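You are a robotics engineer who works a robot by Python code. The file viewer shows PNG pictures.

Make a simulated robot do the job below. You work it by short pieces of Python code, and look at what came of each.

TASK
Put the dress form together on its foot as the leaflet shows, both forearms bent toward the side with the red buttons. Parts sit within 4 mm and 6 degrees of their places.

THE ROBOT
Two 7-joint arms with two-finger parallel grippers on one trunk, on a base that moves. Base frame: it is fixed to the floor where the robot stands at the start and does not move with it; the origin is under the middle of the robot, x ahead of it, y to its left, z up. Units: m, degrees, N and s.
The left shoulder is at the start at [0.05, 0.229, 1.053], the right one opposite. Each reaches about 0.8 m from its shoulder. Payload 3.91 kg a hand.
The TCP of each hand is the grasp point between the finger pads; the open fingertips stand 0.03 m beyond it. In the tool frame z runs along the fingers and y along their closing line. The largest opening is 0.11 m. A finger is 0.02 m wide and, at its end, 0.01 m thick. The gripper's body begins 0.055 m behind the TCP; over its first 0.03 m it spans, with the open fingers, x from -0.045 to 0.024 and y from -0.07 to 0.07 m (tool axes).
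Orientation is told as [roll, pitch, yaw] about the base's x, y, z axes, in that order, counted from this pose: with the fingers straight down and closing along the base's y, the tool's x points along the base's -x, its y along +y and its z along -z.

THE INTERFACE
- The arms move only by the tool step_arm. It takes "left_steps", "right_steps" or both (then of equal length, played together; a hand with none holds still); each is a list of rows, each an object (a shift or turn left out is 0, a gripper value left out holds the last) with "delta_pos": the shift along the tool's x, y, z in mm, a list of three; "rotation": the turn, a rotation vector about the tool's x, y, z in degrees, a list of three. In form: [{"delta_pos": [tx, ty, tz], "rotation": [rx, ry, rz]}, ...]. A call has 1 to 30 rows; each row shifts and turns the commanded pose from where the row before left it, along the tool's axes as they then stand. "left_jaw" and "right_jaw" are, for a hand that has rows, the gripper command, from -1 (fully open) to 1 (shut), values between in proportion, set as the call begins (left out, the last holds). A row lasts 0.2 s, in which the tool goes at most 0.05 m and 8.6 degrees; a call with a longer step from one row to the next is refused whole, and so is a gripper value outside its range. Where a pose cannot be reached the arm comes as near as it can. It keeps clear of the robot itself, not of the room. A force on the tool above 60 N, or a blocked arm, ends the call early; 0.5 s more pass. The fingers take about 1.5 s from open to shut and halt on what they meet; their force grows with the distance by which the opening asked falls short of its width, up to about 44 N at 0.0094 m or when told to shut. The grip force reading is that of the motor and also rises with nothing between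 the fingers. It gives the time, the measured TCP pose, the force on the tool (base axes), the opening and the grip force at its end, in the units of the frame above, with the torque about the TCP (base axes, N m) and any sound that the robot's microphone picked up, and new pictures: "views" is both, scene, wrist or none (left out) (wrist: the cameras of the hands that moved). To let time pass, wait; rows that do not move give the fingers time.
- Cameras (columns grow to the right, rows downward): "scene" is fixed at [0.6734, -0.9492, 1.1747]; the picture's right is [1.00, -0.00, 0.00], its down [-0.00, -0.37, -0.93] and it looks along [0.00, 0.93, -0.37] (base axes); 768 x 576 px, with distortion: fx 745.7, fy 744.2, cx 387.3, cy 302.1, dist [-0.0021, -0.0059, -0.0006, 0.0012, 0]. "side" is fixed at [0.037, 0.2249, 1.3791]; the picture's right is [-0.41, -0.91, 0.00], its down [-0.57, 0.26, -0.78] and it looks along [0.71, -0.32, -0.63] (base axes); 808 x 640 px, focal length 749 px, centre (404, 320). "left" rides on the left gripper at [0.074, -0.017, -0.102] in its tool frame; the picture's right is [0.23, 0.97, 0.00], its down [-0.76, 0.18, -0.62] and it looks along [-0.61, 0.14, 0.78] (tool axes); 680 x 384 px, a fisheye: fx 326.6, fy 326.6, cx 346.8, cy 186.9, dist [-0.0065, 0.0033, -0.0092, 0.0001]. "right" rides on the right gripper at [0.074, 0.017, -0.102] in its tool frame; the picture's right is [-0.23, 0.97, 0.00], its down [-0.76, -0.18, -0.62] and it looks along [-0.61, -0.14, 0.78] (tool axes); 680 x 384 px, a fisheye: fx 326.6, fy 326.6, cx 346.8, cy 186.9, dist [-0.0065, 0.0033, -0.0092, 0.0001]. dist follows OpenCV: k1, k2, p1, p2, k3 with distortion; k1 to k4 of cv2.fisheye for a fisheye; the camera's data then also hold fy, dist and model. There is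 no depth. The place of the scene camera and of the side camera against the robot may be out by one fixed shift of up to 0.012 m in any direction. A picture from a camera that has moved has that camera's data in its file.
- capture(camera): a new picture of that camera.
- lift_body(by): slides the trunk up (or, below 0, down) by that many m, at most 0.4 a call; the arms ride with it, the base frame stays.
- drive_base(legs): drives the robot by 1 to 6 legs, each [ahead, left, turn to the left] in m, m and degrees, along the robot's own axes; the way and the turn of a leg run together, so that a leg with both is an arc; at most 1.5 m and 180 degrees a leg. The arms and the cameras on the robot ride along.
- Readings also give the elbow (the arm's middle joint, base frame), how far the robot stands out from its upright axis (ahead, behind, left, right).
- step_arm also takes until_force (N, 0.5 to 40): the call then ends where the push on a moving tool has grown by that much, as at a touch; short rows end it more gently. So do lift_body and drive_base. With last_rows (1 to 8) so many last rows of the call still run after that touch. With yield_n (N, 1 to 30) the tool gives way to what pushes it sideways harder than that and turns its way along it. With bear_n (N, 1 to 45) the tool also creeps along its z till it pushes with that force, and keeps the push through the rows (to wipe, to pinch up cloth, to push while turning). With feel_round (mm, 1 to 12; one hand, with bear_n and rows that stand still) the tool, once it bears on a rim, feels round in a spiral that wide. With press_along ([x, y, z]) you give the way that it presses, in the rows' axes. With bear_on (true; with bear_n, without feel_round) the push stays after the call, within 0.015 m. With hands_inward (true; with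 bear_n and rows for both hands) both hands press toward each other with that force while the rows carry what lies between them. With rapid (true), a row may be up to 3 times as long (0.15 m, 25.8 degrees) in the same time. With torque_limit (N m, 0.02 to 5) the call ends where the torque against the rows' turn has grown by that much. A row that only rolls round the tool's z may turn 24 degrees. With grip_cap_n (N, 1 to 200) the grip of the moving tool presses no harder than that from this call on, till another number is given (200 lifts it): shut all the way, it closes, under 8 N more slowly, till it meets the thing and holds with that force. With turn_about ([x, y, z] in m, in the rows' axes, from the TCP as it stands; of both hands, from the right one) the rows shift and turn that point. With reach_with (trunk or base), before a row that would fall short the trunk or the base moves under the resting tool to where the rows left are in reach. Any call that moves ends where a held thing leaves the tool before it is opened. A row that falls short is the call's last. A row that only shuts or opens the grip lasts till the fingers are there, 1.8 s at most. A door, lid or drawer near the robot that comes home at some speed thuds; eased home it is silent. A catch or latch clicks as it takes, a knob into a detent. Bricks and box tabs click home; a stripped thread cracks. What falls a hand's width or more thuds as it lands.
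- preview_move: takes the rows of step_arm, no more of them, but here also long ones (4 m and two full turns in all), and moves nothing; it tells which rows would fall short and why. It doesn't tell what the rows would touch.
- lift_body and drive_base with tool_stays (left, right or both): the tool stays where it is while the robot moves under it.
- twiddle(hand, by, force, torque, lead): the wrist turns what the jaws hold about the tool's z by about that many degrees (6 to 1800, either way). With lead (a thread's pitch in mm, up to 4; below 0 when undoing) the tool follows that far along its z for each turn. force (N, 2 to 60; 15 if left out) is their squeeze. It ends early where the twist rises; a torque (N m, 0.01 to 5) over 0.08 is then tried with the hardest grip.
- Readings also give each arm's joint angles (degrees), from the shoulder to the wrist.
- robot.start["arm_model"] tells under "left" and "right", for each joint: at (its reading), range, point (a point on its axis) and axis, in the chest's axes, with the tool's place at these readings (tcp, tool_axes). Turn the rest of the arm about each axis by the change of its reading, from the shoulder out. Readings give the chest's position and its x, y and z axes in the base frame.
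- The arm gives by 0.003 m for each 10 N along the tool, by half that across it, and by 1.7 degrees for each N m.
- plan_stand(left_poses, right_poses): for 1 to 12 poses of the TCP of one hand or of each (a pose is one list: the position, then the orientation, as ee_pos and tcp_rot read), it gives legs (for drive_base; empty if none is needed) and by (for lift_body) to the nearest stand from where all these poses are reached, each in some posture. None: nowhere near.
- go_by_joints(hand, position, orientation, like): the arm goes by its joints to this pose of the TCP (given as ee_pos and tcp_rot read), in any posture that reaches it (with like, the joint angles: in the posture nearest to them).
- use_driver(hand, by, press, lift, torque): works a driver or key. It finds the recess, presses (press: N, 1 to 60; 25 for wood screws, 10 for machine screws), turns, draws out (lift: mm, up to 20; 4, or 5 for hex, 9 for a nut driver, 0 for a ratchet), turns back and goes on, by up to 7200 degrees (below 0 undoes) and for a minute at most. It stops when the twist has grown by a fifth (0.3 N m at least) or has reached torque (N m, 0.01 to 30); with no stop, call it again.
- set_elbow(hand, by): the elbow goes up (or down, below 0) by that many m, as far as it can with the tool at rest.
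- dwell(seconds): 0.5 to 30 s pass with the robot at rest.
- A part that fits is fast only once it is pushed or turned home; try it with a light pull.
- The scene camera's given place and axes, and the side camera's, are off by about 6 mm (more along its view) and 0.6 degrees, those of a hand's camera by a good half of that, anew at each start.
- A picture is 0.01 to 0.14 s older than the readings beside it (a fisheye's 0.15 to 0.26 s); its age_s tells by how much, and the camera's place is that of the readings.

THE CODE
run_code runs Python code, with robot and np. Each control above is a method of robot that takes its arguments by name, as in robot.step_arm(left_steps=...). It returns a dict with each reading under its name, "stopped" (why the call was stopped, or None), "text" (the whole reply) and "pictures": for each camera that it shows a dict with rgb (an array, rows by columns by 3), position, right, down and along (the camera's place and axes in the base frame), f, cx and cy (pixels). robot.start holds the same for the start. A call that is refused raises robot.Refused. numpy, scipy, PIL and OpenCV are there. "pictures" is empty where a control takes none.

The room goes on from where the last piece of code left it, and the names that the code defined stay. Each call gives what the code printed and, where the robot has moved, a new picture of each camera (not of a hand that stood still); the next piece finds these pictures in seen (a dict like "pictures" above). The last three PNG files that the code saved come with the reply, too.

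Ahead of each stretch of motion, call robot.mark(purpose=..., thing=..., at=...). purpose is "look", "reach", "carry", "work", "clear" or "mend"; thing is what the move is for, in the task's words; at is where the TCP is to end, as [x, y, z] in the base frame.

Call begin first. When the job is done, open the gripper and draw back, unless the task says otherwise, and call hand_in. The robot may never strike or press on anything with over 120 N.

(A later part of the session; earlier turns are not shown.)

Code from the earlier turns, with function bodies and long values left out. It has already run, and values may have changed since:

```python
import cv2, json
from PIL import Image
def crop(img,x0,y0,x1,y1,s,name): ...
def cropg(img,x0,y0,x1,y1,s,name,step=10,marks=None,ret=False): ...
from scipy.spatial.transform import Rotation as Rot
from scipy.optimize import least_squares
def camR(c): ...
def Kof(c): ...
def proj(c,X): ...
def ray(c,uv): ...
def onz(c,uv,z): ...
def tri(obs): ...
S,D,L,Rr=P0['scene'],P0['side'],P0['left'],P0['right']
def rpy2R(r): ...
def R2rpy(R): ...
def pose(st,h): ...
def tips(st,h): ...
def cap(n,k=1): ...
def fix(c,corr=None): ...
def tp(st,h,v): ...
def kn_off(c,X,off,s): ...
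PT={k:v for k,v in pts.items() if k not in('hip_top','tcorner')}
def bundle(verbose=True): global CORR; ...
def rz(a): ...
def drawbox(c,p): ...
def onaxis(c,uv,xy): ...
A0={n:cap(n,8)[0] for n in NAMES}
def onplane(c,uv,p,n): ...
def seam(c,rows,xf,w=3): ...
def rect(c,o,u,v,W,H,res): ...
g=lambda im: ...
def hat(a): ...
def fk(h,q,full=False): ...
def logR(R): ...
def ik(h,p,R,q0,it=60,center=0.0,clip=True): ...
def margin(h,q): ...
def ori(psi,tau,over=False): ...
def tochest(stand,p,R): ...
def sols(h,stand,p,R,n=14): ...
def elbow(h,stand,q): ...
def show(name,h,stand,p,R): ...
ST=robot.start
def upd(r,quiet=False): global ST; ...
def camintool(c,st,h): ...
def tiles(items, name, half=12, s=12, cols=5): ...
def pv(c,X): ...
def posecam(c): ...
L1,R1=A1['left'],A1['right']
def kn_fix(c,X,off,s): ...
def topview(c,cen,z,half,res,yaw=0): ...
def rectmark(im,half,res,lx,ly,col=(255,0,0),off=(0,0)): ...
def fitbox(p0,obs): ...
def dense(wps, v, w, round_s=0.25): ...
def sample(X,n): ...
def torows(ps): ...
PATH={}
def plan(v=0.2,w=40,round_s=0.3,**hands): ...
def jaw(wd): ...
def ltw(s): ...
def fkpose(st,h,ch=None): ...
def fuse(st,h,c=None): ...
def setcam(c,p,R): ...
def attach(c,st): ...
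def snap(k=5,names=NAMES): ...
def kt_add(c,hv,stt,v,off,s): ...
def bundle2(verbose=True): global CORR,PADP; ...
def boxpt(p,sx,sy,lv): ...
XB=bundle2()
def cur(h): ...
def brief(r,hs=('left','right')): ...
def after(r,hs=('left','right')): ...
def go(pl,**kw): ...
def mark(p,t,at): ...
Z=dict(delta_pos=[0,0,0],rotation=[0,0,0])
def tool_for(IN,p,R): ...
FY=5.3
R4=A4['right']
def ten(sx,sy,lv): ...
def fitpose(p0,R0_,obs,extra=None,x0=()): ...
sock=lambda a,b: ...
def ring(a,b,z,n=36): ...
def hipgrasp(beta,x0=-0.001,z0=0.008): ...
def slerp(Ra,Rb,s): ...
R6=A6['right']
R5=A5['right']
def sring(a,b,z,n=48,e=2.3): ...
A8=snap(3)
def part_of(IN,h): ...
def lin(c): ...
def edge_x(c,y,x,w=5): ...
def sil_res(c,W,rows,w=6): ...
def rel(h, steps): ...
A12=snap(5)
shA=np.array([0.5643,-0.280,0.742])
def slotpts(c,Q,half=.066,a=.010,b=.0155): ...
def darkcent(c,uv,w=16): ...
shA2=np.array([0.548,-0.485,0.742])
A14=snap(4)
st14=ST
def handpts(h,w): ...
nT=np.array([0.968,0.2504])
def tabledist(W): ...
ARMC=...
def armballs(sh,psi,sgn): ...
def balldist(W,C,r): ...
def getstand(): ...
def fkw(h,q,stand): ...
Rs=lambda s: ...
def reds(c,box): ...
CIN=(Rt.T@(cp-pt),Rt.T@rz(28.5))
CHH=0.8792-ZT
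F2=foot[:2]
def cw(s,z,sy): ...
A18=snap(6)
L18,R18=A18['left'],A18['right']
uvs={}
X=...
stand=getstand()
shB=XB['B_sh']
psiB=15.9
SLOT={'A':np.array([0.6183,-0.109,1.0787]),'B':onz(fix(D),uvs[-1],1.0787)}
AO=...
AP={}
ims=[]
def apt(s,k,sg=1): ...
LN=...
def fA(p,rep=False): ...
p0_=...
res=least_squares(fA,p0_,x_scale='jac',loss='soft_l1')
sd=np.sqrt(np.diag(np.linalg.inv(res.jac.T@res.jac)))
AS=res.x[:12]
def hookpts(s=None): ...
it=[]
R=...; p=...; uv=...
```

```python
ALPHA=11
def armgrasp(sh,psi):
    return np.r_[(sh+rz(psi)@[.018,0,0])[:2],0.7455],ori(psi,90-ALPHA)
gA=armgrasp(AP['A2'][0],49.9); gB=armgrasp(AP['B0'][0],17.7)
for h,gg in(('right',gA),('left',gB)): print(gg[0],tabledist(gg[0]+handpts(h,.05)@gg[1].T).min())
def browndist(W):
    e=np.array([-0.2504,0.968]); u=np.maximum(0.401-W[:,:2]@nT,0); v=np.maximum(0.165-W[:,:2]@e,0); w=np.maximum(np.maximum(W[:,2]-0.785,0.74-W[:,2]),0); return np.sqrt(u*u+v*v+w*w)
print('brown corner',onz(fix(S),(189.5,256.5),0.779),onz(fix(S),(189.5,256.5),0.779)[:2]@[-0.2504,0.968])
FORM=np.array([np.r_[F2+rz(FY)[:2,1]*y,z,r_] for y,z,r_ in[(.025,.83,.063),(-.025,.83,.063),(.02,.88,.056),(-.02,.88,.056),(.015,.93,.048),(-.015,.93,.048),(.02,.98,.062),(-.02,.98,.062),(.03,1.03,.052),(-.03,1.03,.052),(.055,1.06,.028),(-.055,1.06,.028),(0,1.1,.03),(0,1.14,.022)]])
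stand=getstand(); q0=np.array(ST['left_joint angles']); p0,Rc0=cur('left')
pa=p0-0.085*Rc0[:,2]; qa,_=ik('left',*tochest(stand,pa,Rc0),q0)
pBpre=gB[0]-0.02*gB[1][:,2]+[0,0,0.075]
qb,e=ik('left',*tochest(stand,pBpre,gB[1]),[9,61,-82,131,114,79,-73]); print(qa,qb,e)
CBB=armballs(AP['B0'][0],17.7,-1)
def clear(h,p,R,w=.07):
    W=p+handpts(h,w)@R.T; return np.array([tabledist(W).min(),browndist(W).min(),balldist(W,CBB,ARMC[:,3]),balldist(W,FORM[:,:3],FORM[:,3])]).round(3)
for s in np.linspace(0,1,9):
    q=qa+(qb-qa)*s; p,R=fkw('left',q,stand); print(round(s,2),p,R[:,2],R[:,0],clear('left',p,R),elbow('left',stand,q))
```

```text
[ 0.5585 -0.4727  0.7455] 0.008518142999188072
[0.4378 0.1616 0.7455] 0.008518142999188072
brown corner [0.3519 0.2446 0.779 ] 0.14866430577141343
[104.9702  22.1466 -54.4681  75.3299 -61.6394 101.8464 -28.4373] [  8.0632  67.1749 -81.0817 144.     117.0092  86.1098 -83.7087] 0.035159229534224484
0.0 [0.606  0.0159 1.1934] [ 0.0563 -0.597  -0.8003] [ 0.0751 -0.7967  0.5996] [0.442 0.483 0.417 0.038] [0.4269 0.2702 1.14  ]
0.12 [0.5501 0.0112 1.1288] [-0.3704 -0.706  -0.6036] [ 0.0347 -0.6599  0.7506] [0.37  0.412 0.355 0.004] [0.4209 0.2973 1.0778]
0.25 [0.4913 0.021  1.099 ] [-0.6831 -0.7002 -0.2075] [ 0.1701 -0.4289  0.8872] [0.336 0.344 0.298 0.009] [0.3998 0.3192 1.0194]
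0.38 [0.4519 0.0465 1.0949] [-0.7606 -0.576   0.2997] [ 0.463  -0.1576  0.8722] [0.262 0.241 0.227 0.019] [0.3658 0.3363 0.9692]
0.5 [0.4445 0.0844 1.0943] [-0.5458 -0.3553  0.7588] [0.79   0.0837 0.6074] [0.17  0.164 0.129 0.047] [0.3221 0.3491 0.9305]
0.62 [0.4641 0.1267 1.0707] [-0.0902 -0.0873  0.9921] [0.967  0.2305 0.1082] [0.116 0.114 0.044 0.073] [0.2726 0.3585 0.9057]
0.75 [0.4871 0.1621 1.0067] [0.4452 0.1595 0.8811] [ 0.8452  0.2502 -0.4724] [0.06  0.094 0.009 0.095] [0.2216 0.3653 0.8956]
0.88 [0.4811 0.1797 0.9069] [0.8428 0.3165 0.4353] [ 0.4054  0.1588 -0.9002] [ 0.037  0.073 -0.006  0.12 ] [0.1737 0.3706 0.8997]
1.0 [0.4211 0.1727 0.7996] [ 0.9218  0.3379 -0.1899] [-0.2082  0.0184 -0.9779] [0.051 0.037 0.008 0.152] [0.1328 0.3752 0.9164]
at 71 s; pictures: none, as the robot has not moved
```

```python
PEG=np.array([0.0042,0,0.0448])
def mountpose(k,slot=None,yaw=5.25):
    m=rz(yaw)@[0,1,0]*(1 if k=='A' else -1); d=np.array([0,0,-1.]); R=np.c_[d,np.cross(m,d),m]
    return (SLOT[k] if slot is None else slot)-R@PEG,R
def inhand(g_,P_): return g_[1].T@(P_[0]-g_[0]),g_[1].T@P_[1]
AIN=inhand(gA,AP['A2']); BIN=inhand(gB,AP['B0'])
def armR(psi,pit): return Rot.from_euler('xyz',[0,pit,psi],degrees=True).as_matrix()
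def emu(h,stand,q0,path):
    q=np.array(q0,float); out=[]
    for a,b_ in zip(path[:-1],path[1:]):
        for s in(.34,.67,1):
            q,e=ik(h,*tochest(stand,a[0]+(b_[0]-a[0])*s,slerp(a[1],b_[1],s)),q,15)
        out.append(np.r_[q,e*1000])
    return np.array(out)
print('emu check',emu('right',getstand(),st14['right_joint angles'],PATH['right'])[-1].round(0),ST['right_joint angles'])
def armW(P_,sg): return P_[0]+(ARMC[:,[0,2,1]]*[1,sg,1])@P_[1].T
def armclear(P_,sg):
    W=armW(P_,sg); return round((tabledist(W)-ARMC[:,3]).min(),3),round((np.linalg.norm(W[:,None]-FORM[None,:,:3],axis=2)-FORM[:,3]-ARMC[:,3:4]).min(),3)
mA=mountpose('A'); mB=mountpose('B'); print(mA[0],mB[0])
def carryA(IN):
    return [tool_for(IN,AP['A2'][0]+[0,0,.05],armR(53,4))+(0.6,),tool_for(IN,[.57,-.40,.98],armR(70,42)),tool_for(IN,mA[0]+[0,-.04,.06],armR(92,86)),tool_for(IN,mA[0]+[0,0,.06],mA[1])+(0.5,),tool_for(IN,mA[0]+[0,0,.036],mA[1])+(0.25,)]
path=sample(dense([cur('right'),gA]+carryA(AIN),.18,36),29)
print([armclear((p+R@AIN[0],R@AIN[1]),1) for p,R in path[4:]])
for s_ in(getstand(),(0.10,-0.157,1.153,14.7)):
    q0_,_=ik('right',*tochest(s_,*cur('right')),ST['right_joint angles'])
    print(emu('right',s_,q0_,path)[::4].round(0))
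print(robot.preview_move(right_steps=torows(path))['text'])
s_=(0.10,-0.157,1.153,14.7)
show('B pick','left',s_,*gB); show('B pre','left',s_,pBpre,gB[1]); show('B mount','left',s_,*tool_for(BIN,mB[0]+[0,0,.06],mB[1]))
```

```text
emu check [ 102.  130. -146.   97.    1.   61.   43.    0.] [99.3, 126.7, -146.4, 96.3, 5.5, 61.6, 39.9]
[ 0.6224 -0.1536  1.0829] [0.6023 0.0662 1.0829]
[(np.float64(0.007), np.float64(0.127)), (np.float64(0.018), np.float64(0.119)), (np.float64(0.033), np.float64(0.113)), (np.float64(0.04), np.float64(0.103)), (np.float64(0.043), np.float64(0.089)), (np.float64(0.045), np.float64(0.077)), (np.float64(0.048), np.float64(0.068)), (np.float64(0.052), np.float64(0.061)), (np.float64(0.058), np.float64(0.057)), (np.float64(0.065), np.float64(0.056)), (np.float64(0.069), np.float64(0.053)), (np.float64(0.072), np.float64(0.049)), (np.float64(0.076), np.float64(0.045)), (np.float64(0.083), np.float64(0.043)), (np.float64(0.091), np.float64(0.042)), (np.float64(0.102), np.float64(0.043)), (np.float64(0.115), np.float64(0.045)), (np.float64(0.13), np.float64(0.048)), (np.float64(0.141), np.float64(0.038)), (np.float64(0.143), np.float64(0.027)), (np.float64(0.142), np.float64(0.017)), (np.float64(0.138), np.float64(0.011)), (np.float64(0.13), np.float64(0.01)), (np.float64(0.123), np.float64(0.005)), (np.float64(0.119), np.float64(0.002)), (np.float64(0.119), np.float64(0.001))]
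[[  99.  127. -147.   96.    5.   61.   40.    0.]
 [ 101.  123. -145.  107.    4.   45.   44.    0.]
 [  67.  124. -102.  126.  -10.   33.   71.    0.]
 [  33.  132.  -45.  133.  -25.   40.  111.    0.]
 [   7.  147.   -0.  125.  -22.   52.  129.    0.]
 [ -24.  147.   50.  100.  -42.   89.  153.    4.]
 [ -54.  147.   89.   90.  -62.  114.  166.   45.]
 [ -57.  147.   90.   92.  -64.  113.  168.   39.]]
[[ 153.  147. -147.   73.  -50.   72.   69.   34.]
 [ 158.  147. -147.   84.  -62.   62.   81.   76.]
 [ 158.  147. -147.  106.  -86.   67.  114.    5.]
 [ 144.  100. -147.  118.  -78.   56.  143.    9.]
 [ 141.   60. -141.  113.  -65.   59.  155.    0.]
 [ 136.   28. -131.   90.  -53.   79.  149.    0.]
 [ 132.   14. -129.   78.  -52.   86.  146.    0.]
 [ 131.   14. -129.   79.  -53.   84.  147.    0.]]
every row is in reach
B pick left (0.1, -0.157, 1.153, 14.7)
     [ 10.  47. -71. 103. -64. -64. 114.] m 41 elb [0.08 0.29 0.93]
     [ -1.  43. -56. 103. 111.  56. -70.] m 41 elb [0.05 0.27 0.91]
     [ -26.   -0.   -3.  103. -104.   -6.  104.] m 23 elb [-0.02  0.05  0.87]
     [-26.  -5.   1. 103.   4.   2.  -8.] m 18 elb [-0.02  0.02  0.87]
B pre left (0.1, -0.157, 1.153, 14.7)
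     [  4.  53. -62. 122. -58. -66. 101.] m 22 elb [0.05 0.31 0.95]
     [-31.  12. -11. 122. -54. -21.  60.] m 22 elb [-0.06  0.1   0.88]
     [-23.  33. -27. 122. 118.  41. -96.] m 22 elb [-0.03  0.21  0.9 ]
     [-32.  -9.   2. 122.  10. -11. -16.] m 14 elb [-0.04 -0.01  0.88]
B mount left (0.1, -0.157, 1.153, 14.7)
     [ 120.   10. -112.   64.  -65.   95.  130.] m 20 elb [0.34 0.18 1.3 ]
     [ 119.   11. -109.   64.  112.  -97.  -49.] m 18 elb [0.35 0.18 1.29]
at 71 s; pictures: scene, side
```

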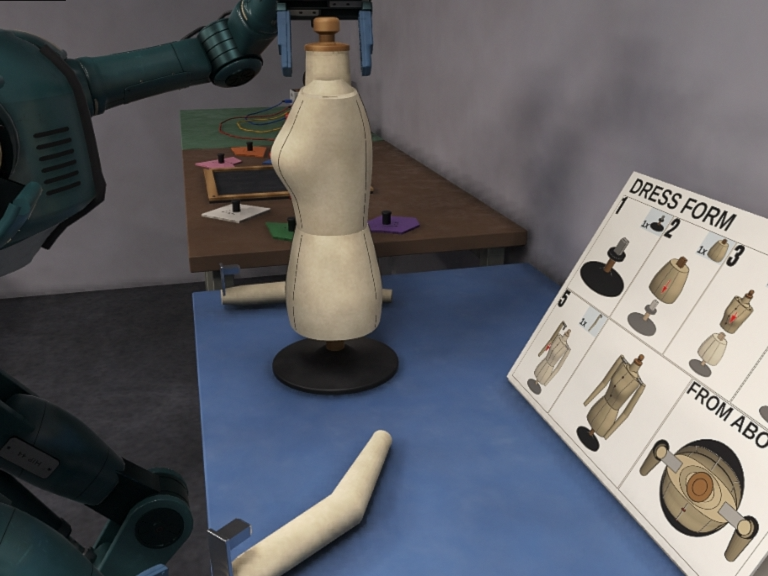

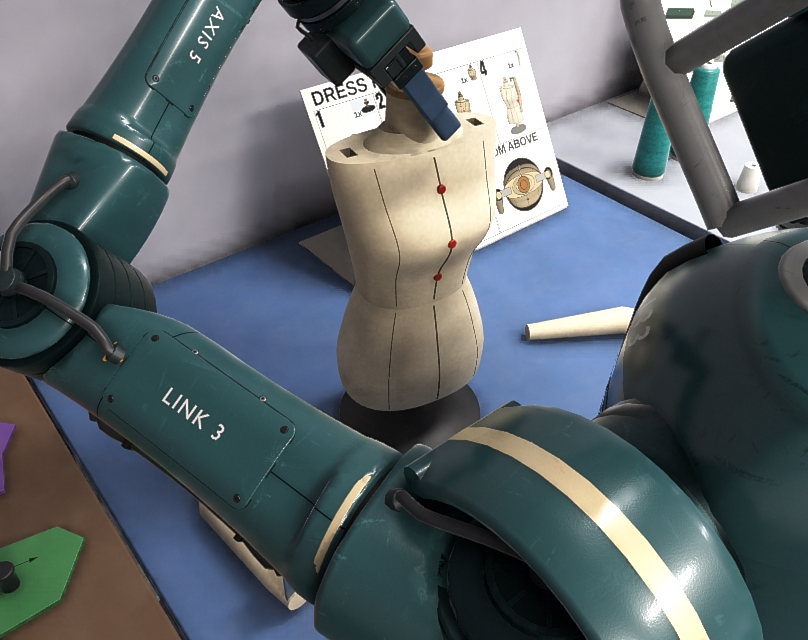

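```python
def carryA(IN):
    return [tool_for(IN,AP['A2'][0]+[0.005,0.003,.07],armR(53,6))+(0.6,),tool_for(IN,[.62,-.44,.90],armR(60,24)),tool_for(IN,[.67,-.34,1.02],armR(76,54)),tool_for(IN,mA[0]+[0,-.04,.065],armR(92,86)),tool_for(IN,mA[0]+[0,0,.065],mA[1])+(0.5,),tool_for(IN,mA[0]+[0,0,.037],mA[1])+(0.25,)]
path=sample(dense([gA]+carryA(AIN),.18,36),28)
print(np.array([armclear((p+R@AIN[0],R@AIN[1]),1)+tuple(clear('right',p,R,.035)[[0,3]]) for p,R in path]).T)
stand=getstand(); q_,_=ik('right',*tochest(stand,*gA),ST['right_joint angles'])
print(emu('right',stand,q_,path)[::3].round(0))
print('seated',clear('right',*tool_for(AIN,*mA),.06))
# left
p0,Rc0=cur('left'); pwait=np.array([0.50,0.21,0.96])
wl=[(p0-0.07*Rc0[:,2],Rc0,0.5),(np.array([0.575,0.13,1.13]),ori(-30,20,True)),(pwait,ori(60,0,True))]
pathL=sample(dense([cur('left')]+wl,.18,40),28)
print(np.array([clear('left',p,R,.08) for p,R in pathL]).T)
E=emu('left',stand,ST['left_joint angles'],pathL); print(E[::3].round(0))
s_=(0.10,-0.157,1.153,14.7)
for seed in([4,53,-62,122,-58,-66,101],[-31,12,-11,122,-54,-21,60]):
    qb,e=ik('left',*tochest(s_,pBpre,gB[1]),seed); print(qb.round(0))
    for s in np.linspace(0,1,7):
        q=E[-1,:7]+(qb-E[-1,:7])*s; p,R=fkw('left',q,s_); print(round(s,2),p,R[:,2],R[:,0],clear('left',p,R))
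```

```text
[[0.    0.001 0.01  0.024 0.037 0.048 0.052 0.054 0.056 0.058 0.058 0.058 0.06  0.063 0.069 0.076 0.084 0.095 0.108 0.122 0.138 0.147 0.148 0.146 0.14  0.132
  0.125 0.12  0.12 ]
 [0.127 0.126 0.123 0.117 0.112 0.106 0.099 0.092 0.086 0.079 0.069 0.059 0.051 0.045 0.04  0.034 0.029 0.028 0.031 0.038 0.046 0.036 0.023 0.014 0.011 0.01
  0.007 0.003 0.002]
 [0.009 0.01  0.02  0.036 0.054 0.068 0.075 0.095 0.123 0.153 0.171 0.19  0.209 0.229 0.249 0.268 0.288 0.308 0.328 0.348 0.367 0.376 0.377 0.375 0.368 0.361
  0.353 0.349 0.349]
 [0.311 0.311 0.309 0.305 0.301 0.297 0.286 0.274 0.264 0.254 0.243 0.228 0.21  0.194 0.178 0.161 0.138 0.118 0.101 0.083 0.069 0.057 0.045 0.035 0.029 0.026
  0.023 0.022 0.022]]
[[  92.  112. -147.  104.   27.   50.   23.   18.]
 [  78.  117. -129.  112.   20.   44.   34.    0.]
 [  58.  118.  -96.  121.    6.   32.   60.    0.]
 [  25.  121.  -48.  123.  -15.   30.   97.    0.]
 [  -0.  135.  -13.  117.  -18.   41.  115.    0.]
 [  -8.  147.    8.  110.  -24.   57.  129.    0.]
 [ -21.  147.   42.  100.  -40.   83.  148.    2.]
 [ -47.  147.   81.   90.  -57.  110.  163.   29.]
 [ -55.  147.   90.   90.  -63.  114.  167.   44.]
 [ -57.  147.   90.   92.  -64.  113.  168.   39.]]
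seated [0.311 0.517 0.41  0.022]
[[0.374 0.375 0.382 0.395 0.408 0.42  0.426 0.421 0.414 0.407 0.4   0.394 0.388 0.381 0.373 0.36  0.345 0.332 0.318 0.305 0.291 0.278 0.265 0.253 0.24  0.228
  0.217 0.21  0.209]
 [0.454 0.454 0.457 0.461 0.467 0.472 0.473 0.465 0.446 0.427 0.408 0.39  0.373 0.357 0.341 0.324 0.307 0.29  0.274 0.258 0.243 0.229 0.215 0.201 0.186 0.172
  0.16  0.152 0.151]
 [0.383 0.383 0.386 0.391 0.397 0.403 0.404 0.397 0.387 0.377 0.367 0.357 0.347 0.337 0.326 0.314 0.3   0.284 0.267 0.252 0.236 0.221 0.207 0.193 0.179 0.167
  0.155 0.148 0.147]
 [0.01  0.009 0.01  0.015 0.018 0.023 0.031 0.036 0.043 0.053 0.057 0.055 0.056 0.057 0.059 0.059 0.061 0.066 0.073 0.081 0.085 0.089 0.094 0.097 0.102 0.109
  0.118 0.123 0.124]]
[[ 98.  21. -58.  85. -66.  92. -25.   0.]
 [101.  22. -56.  81. -64.  97. -26.   0.]
 [104.  26. -56.  82. -64.  99. -20.   0.]
 [106.  35. -60.  91. -69. 100.  -2.   0.]
 [108.  41. -65.  98. -73. 103.  15.   0.]
 [108.  46. -69. 104. -76. 104.  35.   0.]
 [106.  50. -72. 110. -77. 104.  56.   0.]
 [104.  55. -76. 114. -77. 104.  76.   0.]
 [101.  59. -80. 117. -78. 103.  94.   0.]
 [ 99.  61. -82. 118. -78. 102. 103.   0.]]
[  4.  53. -62. 122. -58. -66. 101.]
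0.0 [0.4086 0.1866 1.06  ] [-0.  0. -1.] [0.5004 0.8658 0.    ] [0.309 0.249 0.23  0.168]
0.17 [0.4397 0.0961 1.0017] [ 0.0984 -0.4437 -0.8908] [ 0.5066  0.7928 -0.339 ] [0.236 0.235 0.164 0.093]
0.33 [0.4626 0.0259 0.9782] [ 0.2489 -0.7594 -0.6011] [ 0.429   0.6429 -0.6345] [0.21  0.203 0.162 0.038]
0.5 [ 0.4868 -0.0006  0.9683] [ 0.4966 -0.8267 -0.2643] [ 0.2936  0.4466 -0.8452] [0.172 0.185 0.097 0.008]
0.67 [0.5036 0.0226 0.9445] [ 0.787  -0.6153 -0.0458] [ 0.1347  0.2437 -0.9604] [0.119 0.151 0.056 0.022]
0.83 [0.489  0.0831 0.8926] [ 0.9802 -0.1943 -0.0375] [-0.0244  0.0692 -0.9973] [0.067 0.132 0.047 0.06 ]
1.0 [0.4191 0.1557 0.8243] [ 0.9351  0.2985 -0.1908] [-0.1818 -0.058  -0.9816] [0.068 0.057 0.032 0.139]
[-31.  12. -11. 122. -54. -21.  60.]
0.0 [0.4086 0.1866 1.06  ] [-0.  0. -1.] [0.5004 0.8658 0.    ] [0.309 0.249 0.23  0.168]
0.17 [0.4286 0.0609 1.0107] [-0.002  -0.455  -0.8905] [ 0.6913  0.6428 -0.33  ] [0.245 0.259 0.181 0.085]
0.33 [ 0.4302 -0.0453  1.0109] [ 0.0067 -0.8503 -0.5262] [ 0.7323  0.3625 -0.5765] [0.24  0.272 0.2   0.066]
0.5 [ 0.4487 -0.0895  1.0406] [ 0.1921 -0.9811 -0.0232] [ 0.6771  0.1497 -0.7205] [0.22  0.251 0.189 0.059]
0.67 [ 0.4887 -0.0528  1.0409] [ 0.5771 -0.7517  0.3192] [ 0.5417  0.0598 -0.8385] [0.179 0.201 0.136 0.03 ]
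0.83 [0.5023 0.0452 0.9633] [ 0.9364 -0.249   0.2475] [ 0.2631  0.0311 -0.9643] [0.107 0.16  0.083 0.031]
1.0 [0.4191 0.1557 0.8243] [ 0.9352  0.2984 -0.1908] [-0.1818 -0.058  -0.9816] [0.068 0.057 0.032 0.139]
at 71 s; pictures: none, as the robot has not moved
```

```python
pl=plan(v=0.18,w=40,round_s=0.25,left=wl,right=[gA])
print([round(tabledist(p+handpts('right',.06)@R.T).min(),3) for p,R in PATH['right']][::3])
pr=robot.preview_move(**pl)['text']; print(pr)
if 'every row' in pr:
    mark('reach','first arm of the dress form',gA[0])
    r=go(pl,right_jaw=jaw(0.055),left_jaw=jaw(0.075))
    A19=snap(5); st19=ST; c=A19['right']
    cropg(c['rgb'],260,70,450,260,5,'a.png',marks=proj(fix(c),AP['A2'][0]+hookpts()@AP['A2'][1].T))
```

```text
left 25 rows, max 19.3 8.0
right 25 rows, max 6.4 0.3
[np.float64(0.023), np.float64(0.023), np.float64(0.022), np.float64(0.02), np.float64(0.016), np.float64(0.011), np.float64(0.009), np.float64(0.009), np.float64(0.009)]
every row is in reach
t 75.8 stopped None chest [0.1917, -0.1338, 1.053]
  left [0.4996 0.2102 0.9588] [  -0.     0.1 -119.8] F [0.0, -0.5, -0.7] T [0.04, 0.02, 0.02] w 0.0747 0.1 q [98.5, 61.3, -81.2, 117.7, -78.7, 102.4, 103.4]
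  right [ 0.5588 -0.472   0.7465] [  1.  -79.2  48.9] F [0.4, 0.3, -0.5] T [-0.03, 0.01, -0.05] w 0.0552 0.0 q [122.5, 140.4, -146.8, 103.6, -29.4, 50.8, 68.0]
at 76 s; pictures: scene, right, left, side, a.png
```

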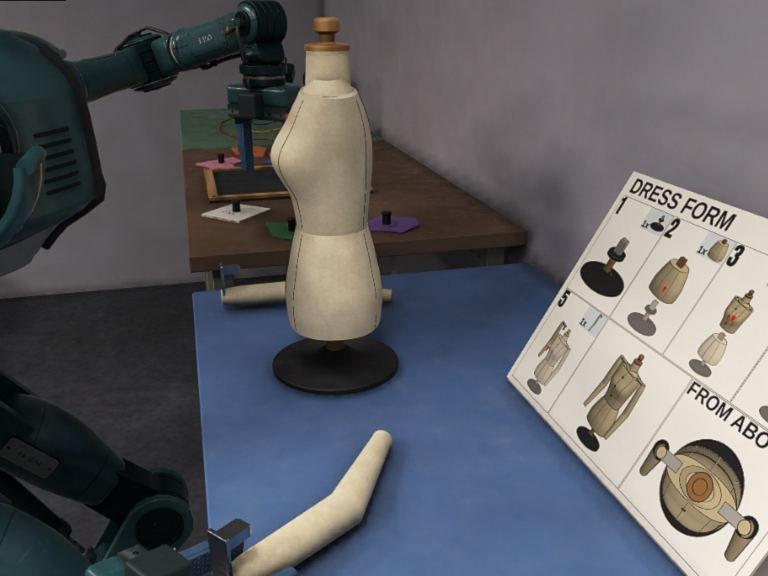

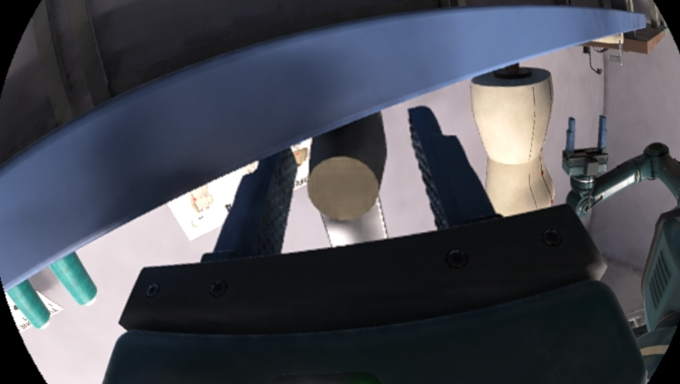

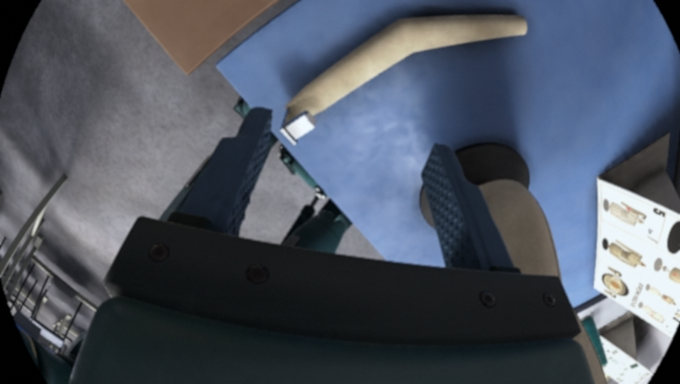

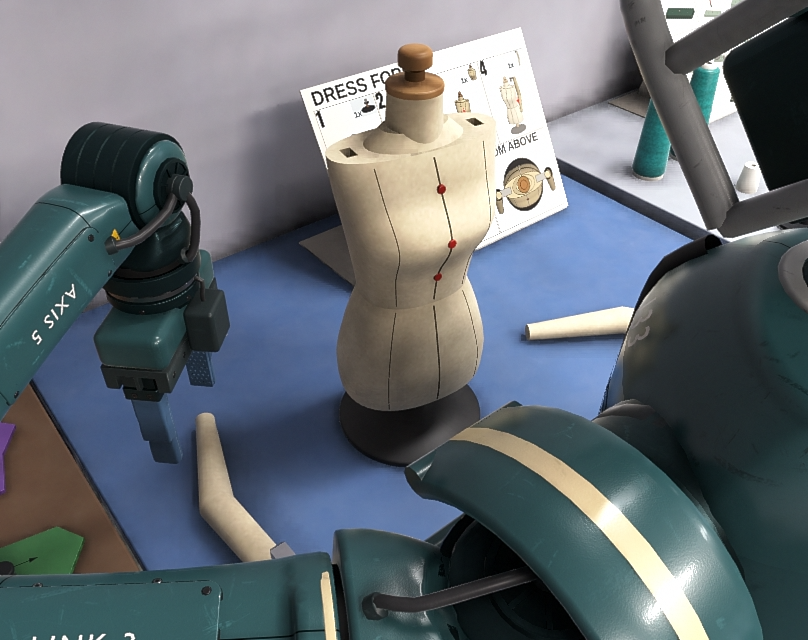

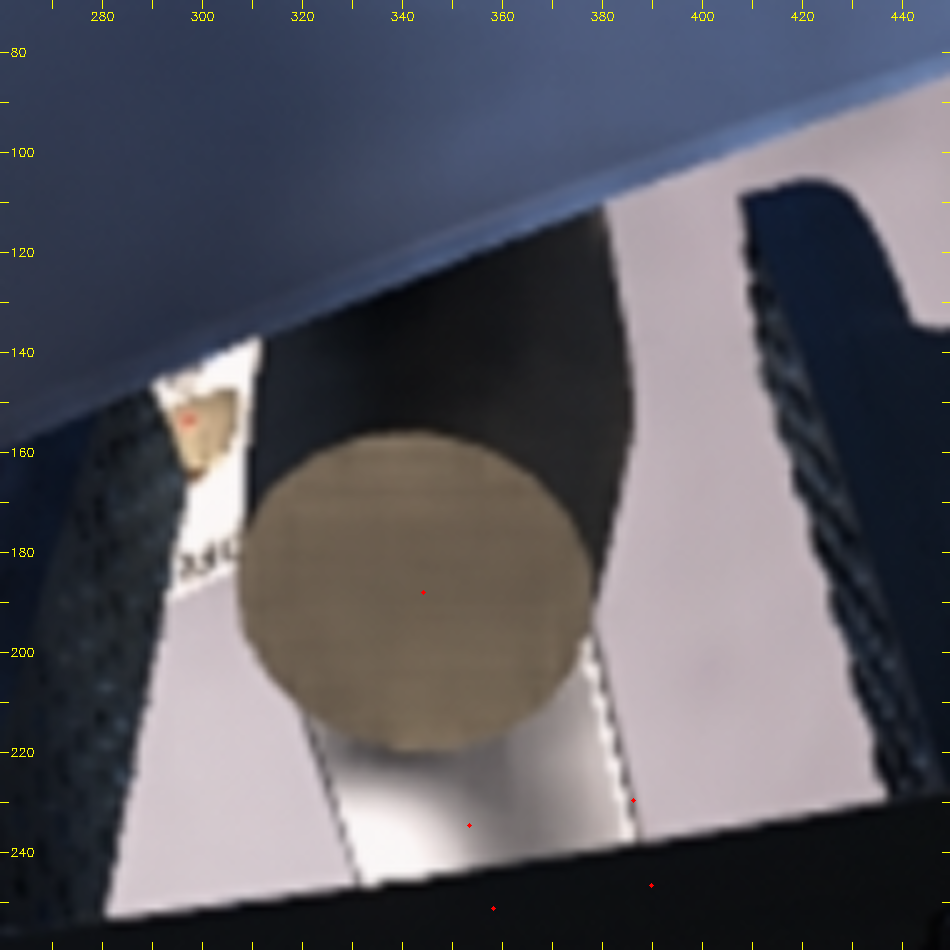

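```python
r=go(dict(right_steps=[Z]),right_jaw=1)
A20=snap(5); st20=ST; c=A20['right']; print(ST['right_elbow'])
W=AP['A2'][0]+np.vstack([hookpts(),apt(AS,('tip',))])@AP['A2'][1].T
cropg(c['rgb'],260,70,450,260,5,'a.png',marks=proj(fix(c),W))
cropg(A20['scene']['rgb'],190,420,410,576,6,'b.png',marks=proj(fix(S),W))
AIN=inhand(cur('right'),AP['A2'])
path=sample(dense([cur('right')]+carryA(AIN),.18,36),26)
print(robot.preview_move(right_steps=torows(path))['text'])
pe,Re=path[-1]
for d,yw in(([0,0.12,0.06],0),([0,0,-0.04],12),([0.05,0,0.08],0)):
    print(d,yw,robot.preview_move(right_steps=torows(path+[(pe+d,rz(yw)@Re)]))['text'])
```

```text
t 76.8 stopped None chest [0.1916, -0.1337, 1.0529]
  right [ 0.5585 -0.4723  0.7469] [ -0.3 -79.1  50.3] F [-0.8, 0.7, 0.5] T [0.12, -0.08, -0.02] w 0.0404 44.1 q [122.4, 140.4, -146.7, 103.7, -29.5, 50.7, 67.8]
  > left_mean force: [-0.07, 0.07, 0.13]
  > right_mean force: [-0.01, -0.05, 0.16]
[0.1671, -0.5907, 0.9152]
every row is in reach
[0, 0.12, 0.06] 0 every row is in reach
[0, 0, -0.04] 12 every row is in reach
[0.05, 0, 0.08] 0 every row is in reach
at 77 s; pictures: scene, right, side, a.png, b.png
```

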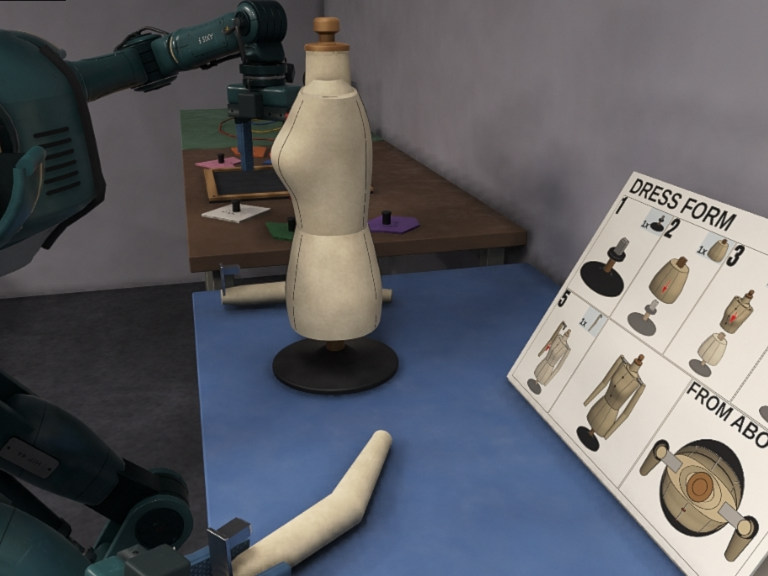

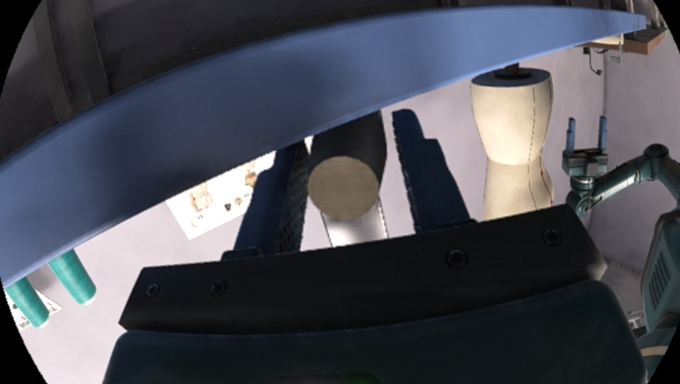

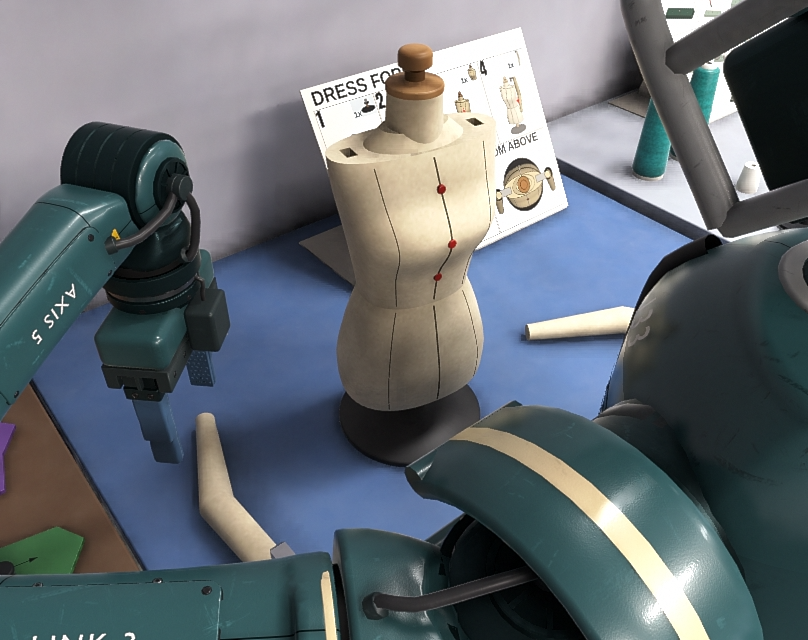

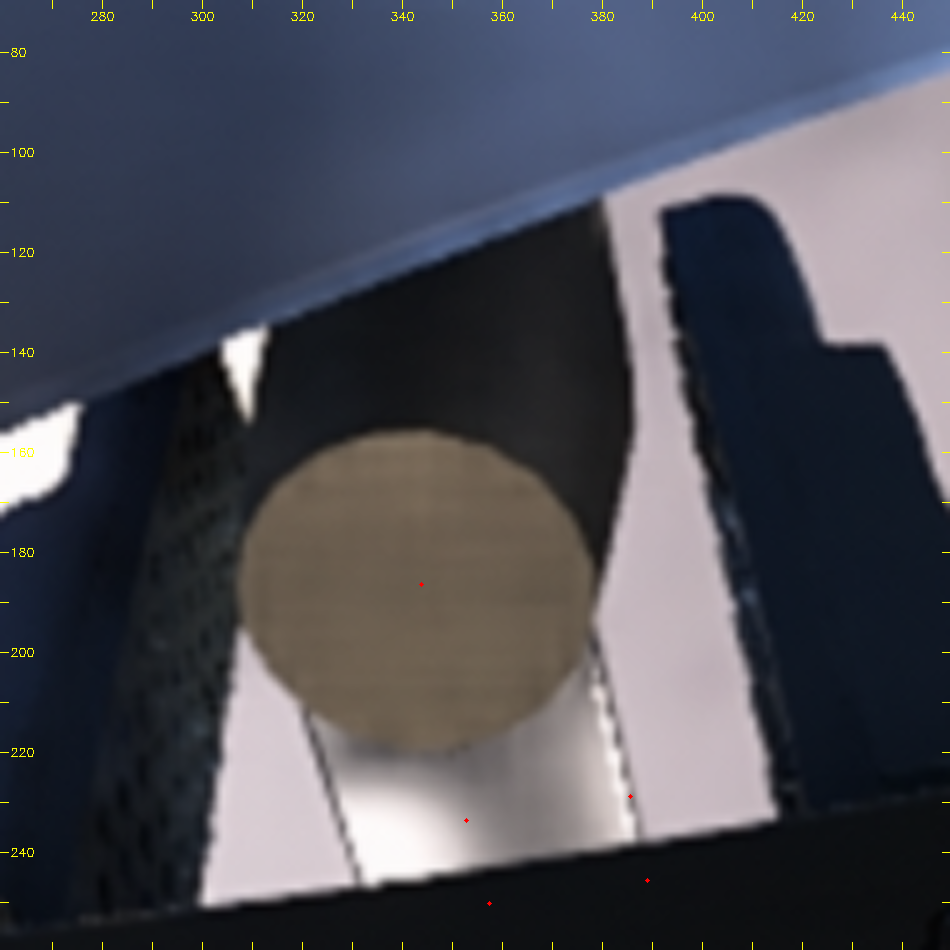

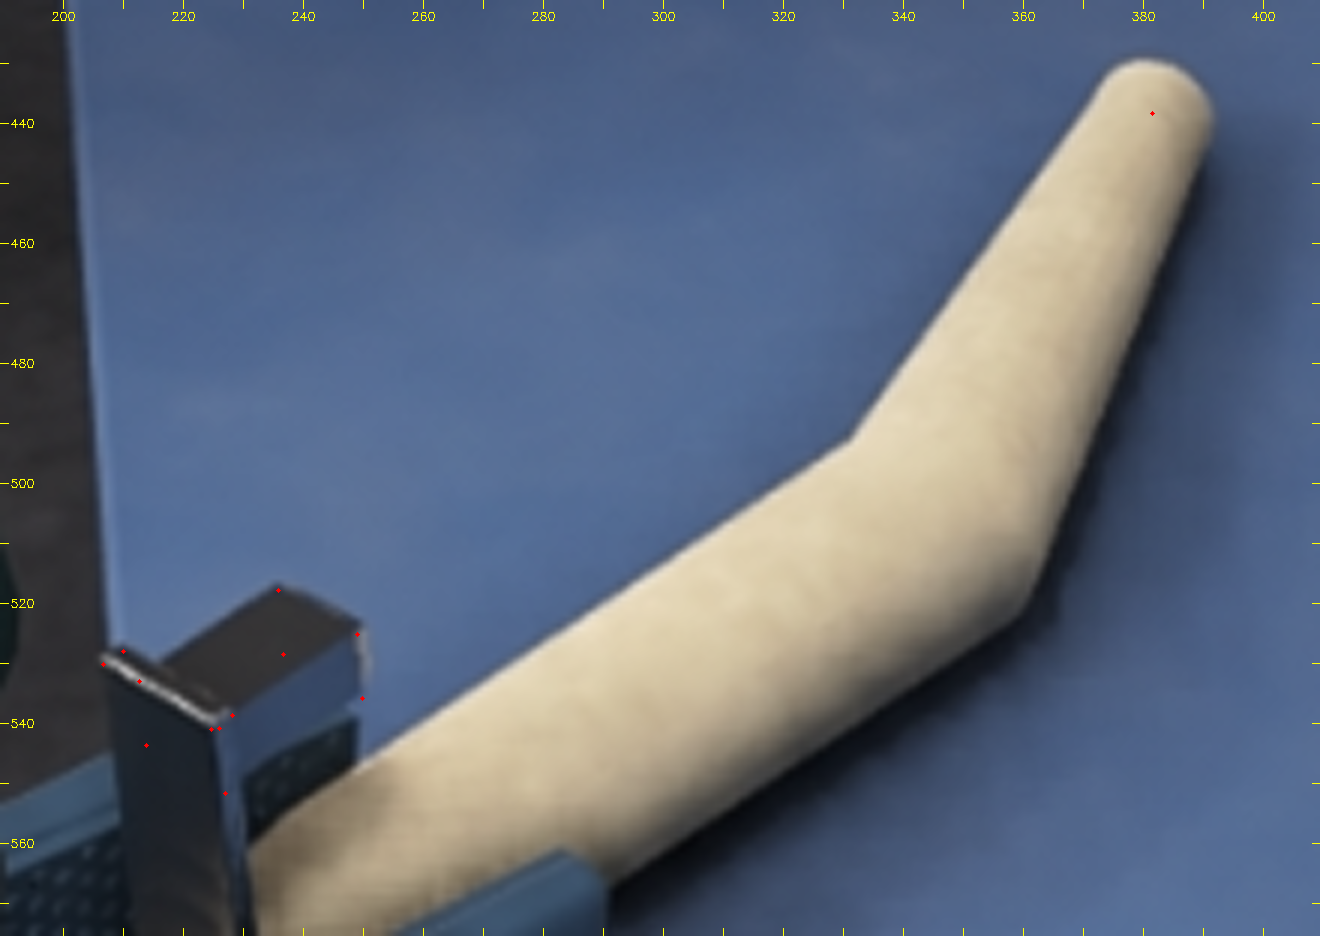

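```python
AIN=inhand(cur('right'),(AP['A2'][0]+[0,0,0.0008],AP['A2'][1]))
pl=plan(v=0.17,w=34,round_s=0.25,right=carryA(AIN))
pr=robot.preview_move(**pl)['text']; print(pr)
if 'every row' in pr:
    mark('carry','first arm of the dress form',tool_for(AIN,*mA)[0])
    r=go(pl)
    p,R=part_of(AIN,'right'); print(p-mA[0],np.degrees(logR(R@mA[1].T)),'peg tip',p+R@[.031,0,.0448]-SLOT['A'])
```

```text
right 26 rows, max 33.2 6.6
every row is in reach
t 82.3 stopped None chest [0.1917, -0.1337, 1.0531]
  right [ 0.6248 -0.1497  1.0996] [-2.4 10.  93.7] F [-0.2, -0.7, -0.8] T [0.0, 0.0, 0.0] w 0.0404 43.6 q [136.7, 25.2, -109.0, 91.8, -54.2, 101.5, 160.6]
[ 0.0023 -0.001   0.0349] [ 0.0923 -0.1779 -0.3415] peg tip [ 0.0026 -0.0009  0.0082]
at 82 s; pictures: scene, right, side
```

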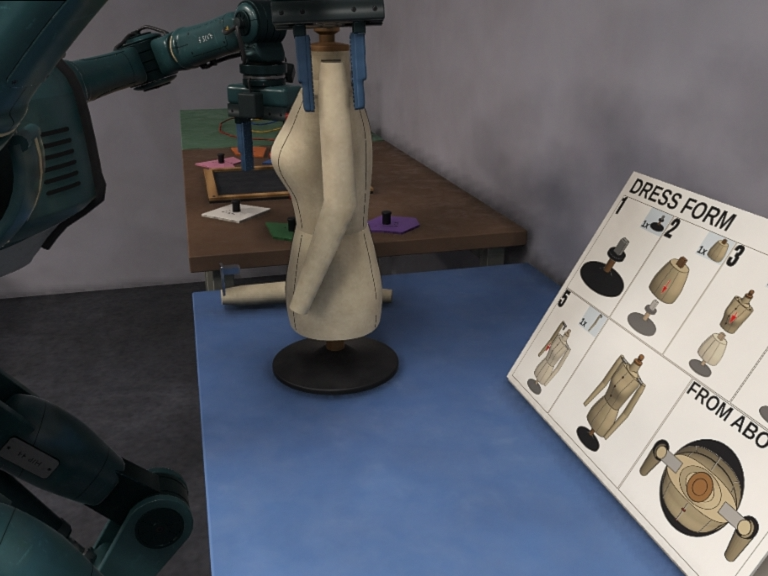

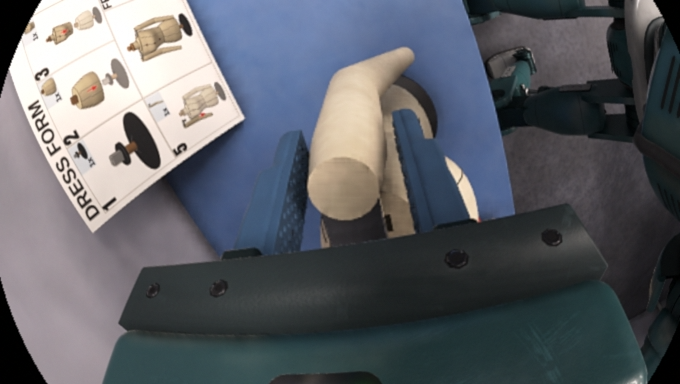

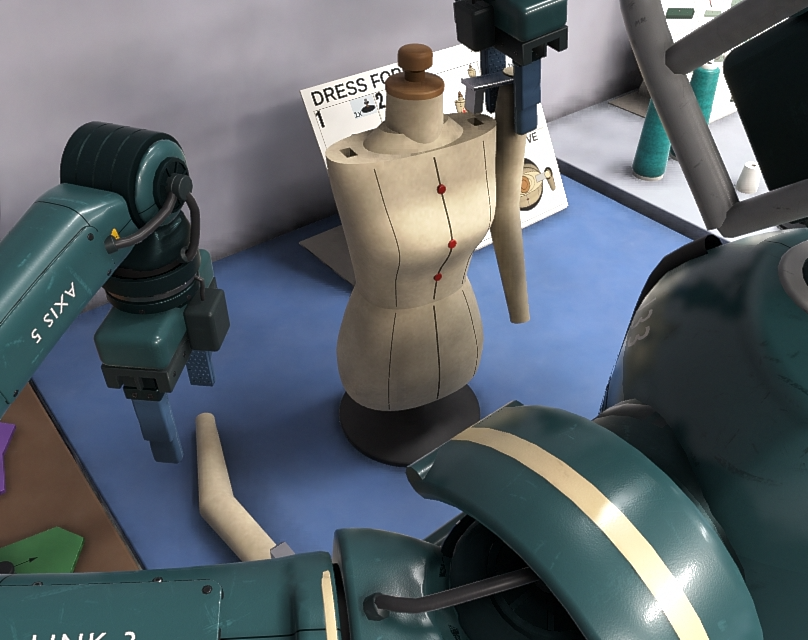

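```python
A21=snap(8); st21=ST
p,R=part_of(AIN,'right'); W=p+np.vstack([hookpts(),apt(AS,('tip',))])@R.T
sl=SLOT['A']+np.array([[i*.008,j*.0053,0] for i in(-1,1) for j in(-1,1)])@rz(5.25).T
cropg(g(A21['side']['rgb']),450,60,530,135,14,'a.png',step=5,marks=proj(fix(D),np.vstack([W,sl])))
print(proj(fix(D),W).round(1))
a=cropg(g(A21['scene']['rgb']),295,40,375,120,10,'',ret=True,step=5,marks=proj(fix(S),np.vstack([W,sl])))
b_=cropg(g(A21['right']['rgb']),300,150,400,250,8,'',ret=True,step=5,marks=proj(fix(A21['right']),np.vstack([W,sl])))
Image.fromarray(np.hstack([a,b_])).save('b.png')
tiles([(A21[n],n,pv(A21[n],W[-1])) for n in('scene','side','right')],'c.png',half=15)
```

```text
[[462.2  78.3]
 [461.9  81.8]
 [474.8  86.2]
 [474.5  89.8]
 [465.  106.9]
 [474.2 104.8]
 [474.1 112.9]
 [483.3 110.8]
 [466.6  82.2]
 [476.   80.2]
 [475.9  88. ]
 [485.3  86. ]
 [516.5  71. ]
 [520.8 320. ]]
at 82 s; pictures: a.png, b.png, c.png
```

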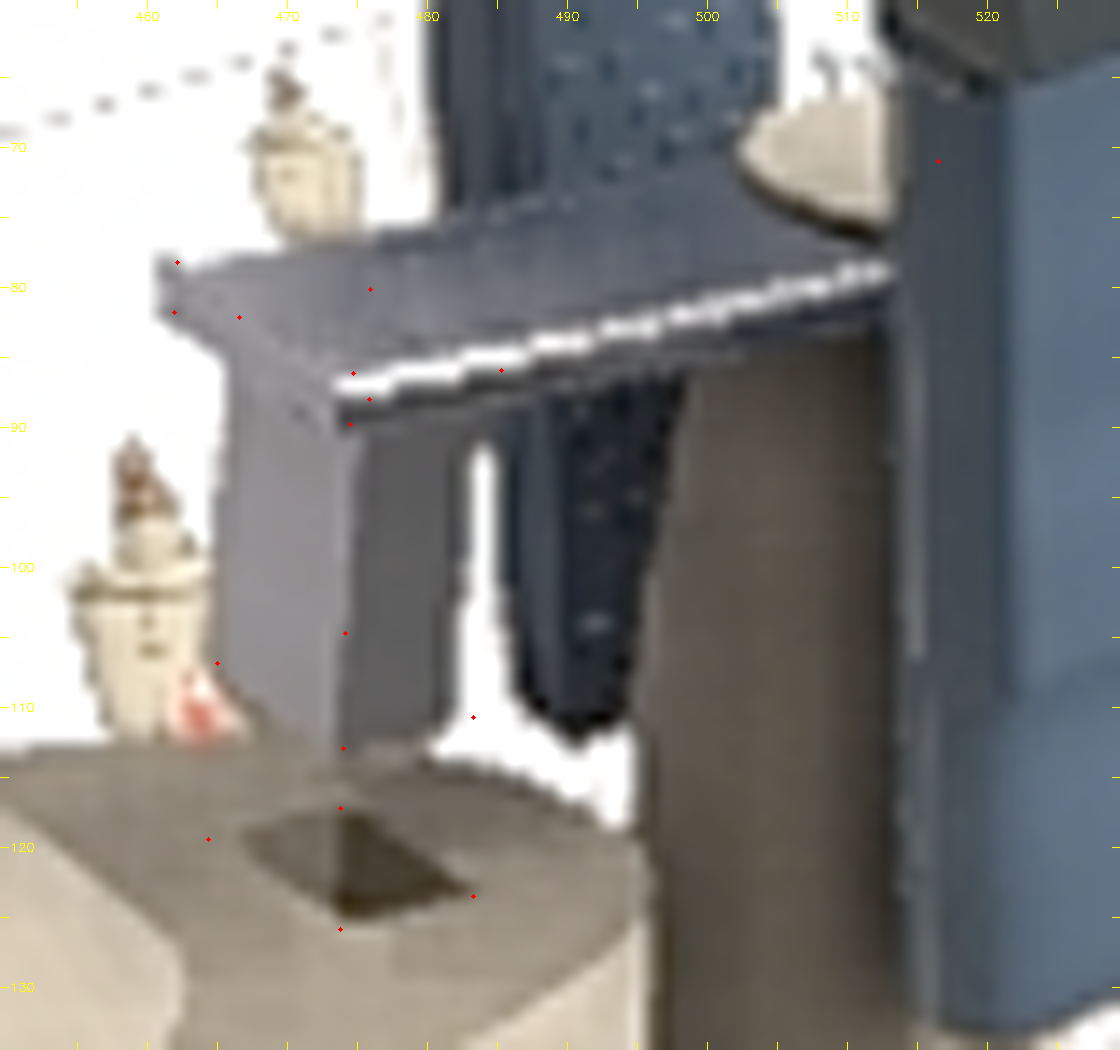

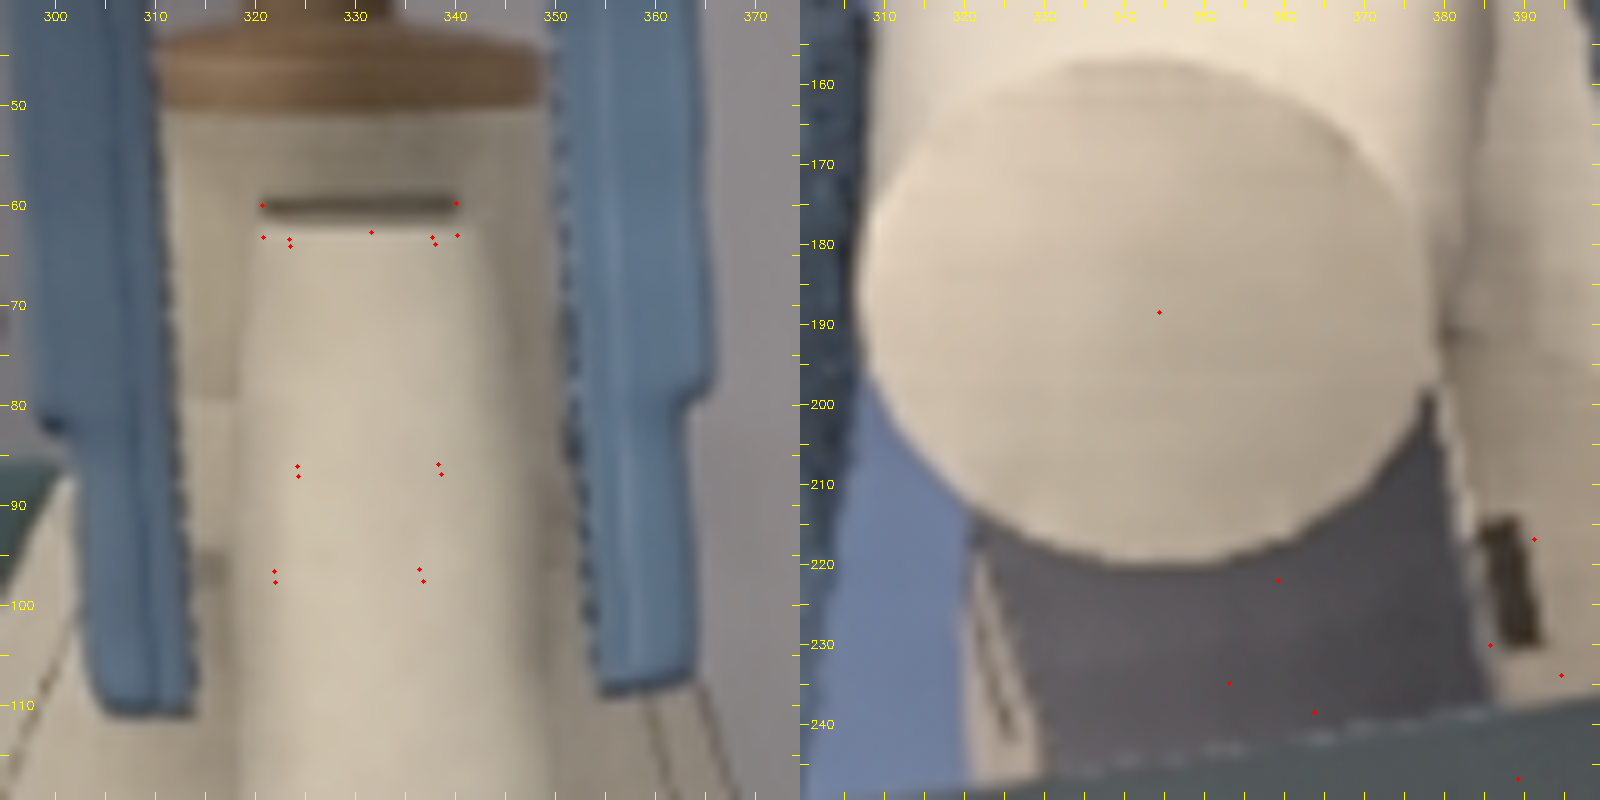

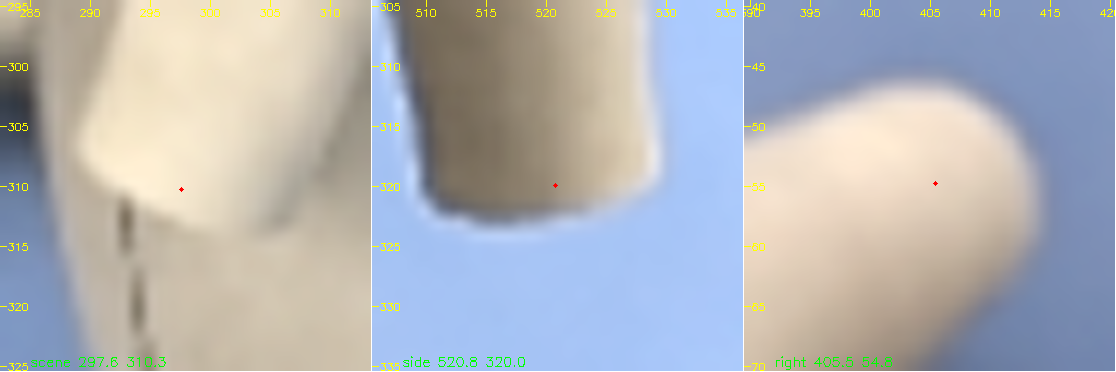

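```python
r=go(rel('right',[([-0.0024,-0.0002,-0.002],2),([0,0,-0.011],5),([0,0,-0.026],7)]),until_force=4)
p,R=part_of(AIN,'right'); print(p-mA[0],np.degrees(logR(R@mA[1].T)),'peg tip',p+R@[.031,0,.0448]-SLOT['A'])
```

```text
t 84.5 stopped stopped in row 9 (right hand): the force on the tool changed by as much as was asked; the commanded pose now lies on the row's line, as far along as the tool got chest [0.1917, -0.1337, 1.0531]
  right [ 0.6216 -0.1498  1.0899] [-2.2 10.  93.9] F [-1.1, 0.0, -0.3] T [0.02, 0.0, -0.03] w 0.0404 43.3 q [141.3, 23.7, -116.4, 93.6, -50.1, 96.0, 158.1]
  > stopped in row 9 (right hand): the force on the tool changed by as much as was asked; the commanded pose now lies on the row's line, as far along as the tool got
[-0.0008 -0.0011  0.0252] [ 0.0932  0.0943 -0.128 ] peg tip [-0.0008 -0.001  -0.0015]
at 84 s; pictures: scene, right, side
```

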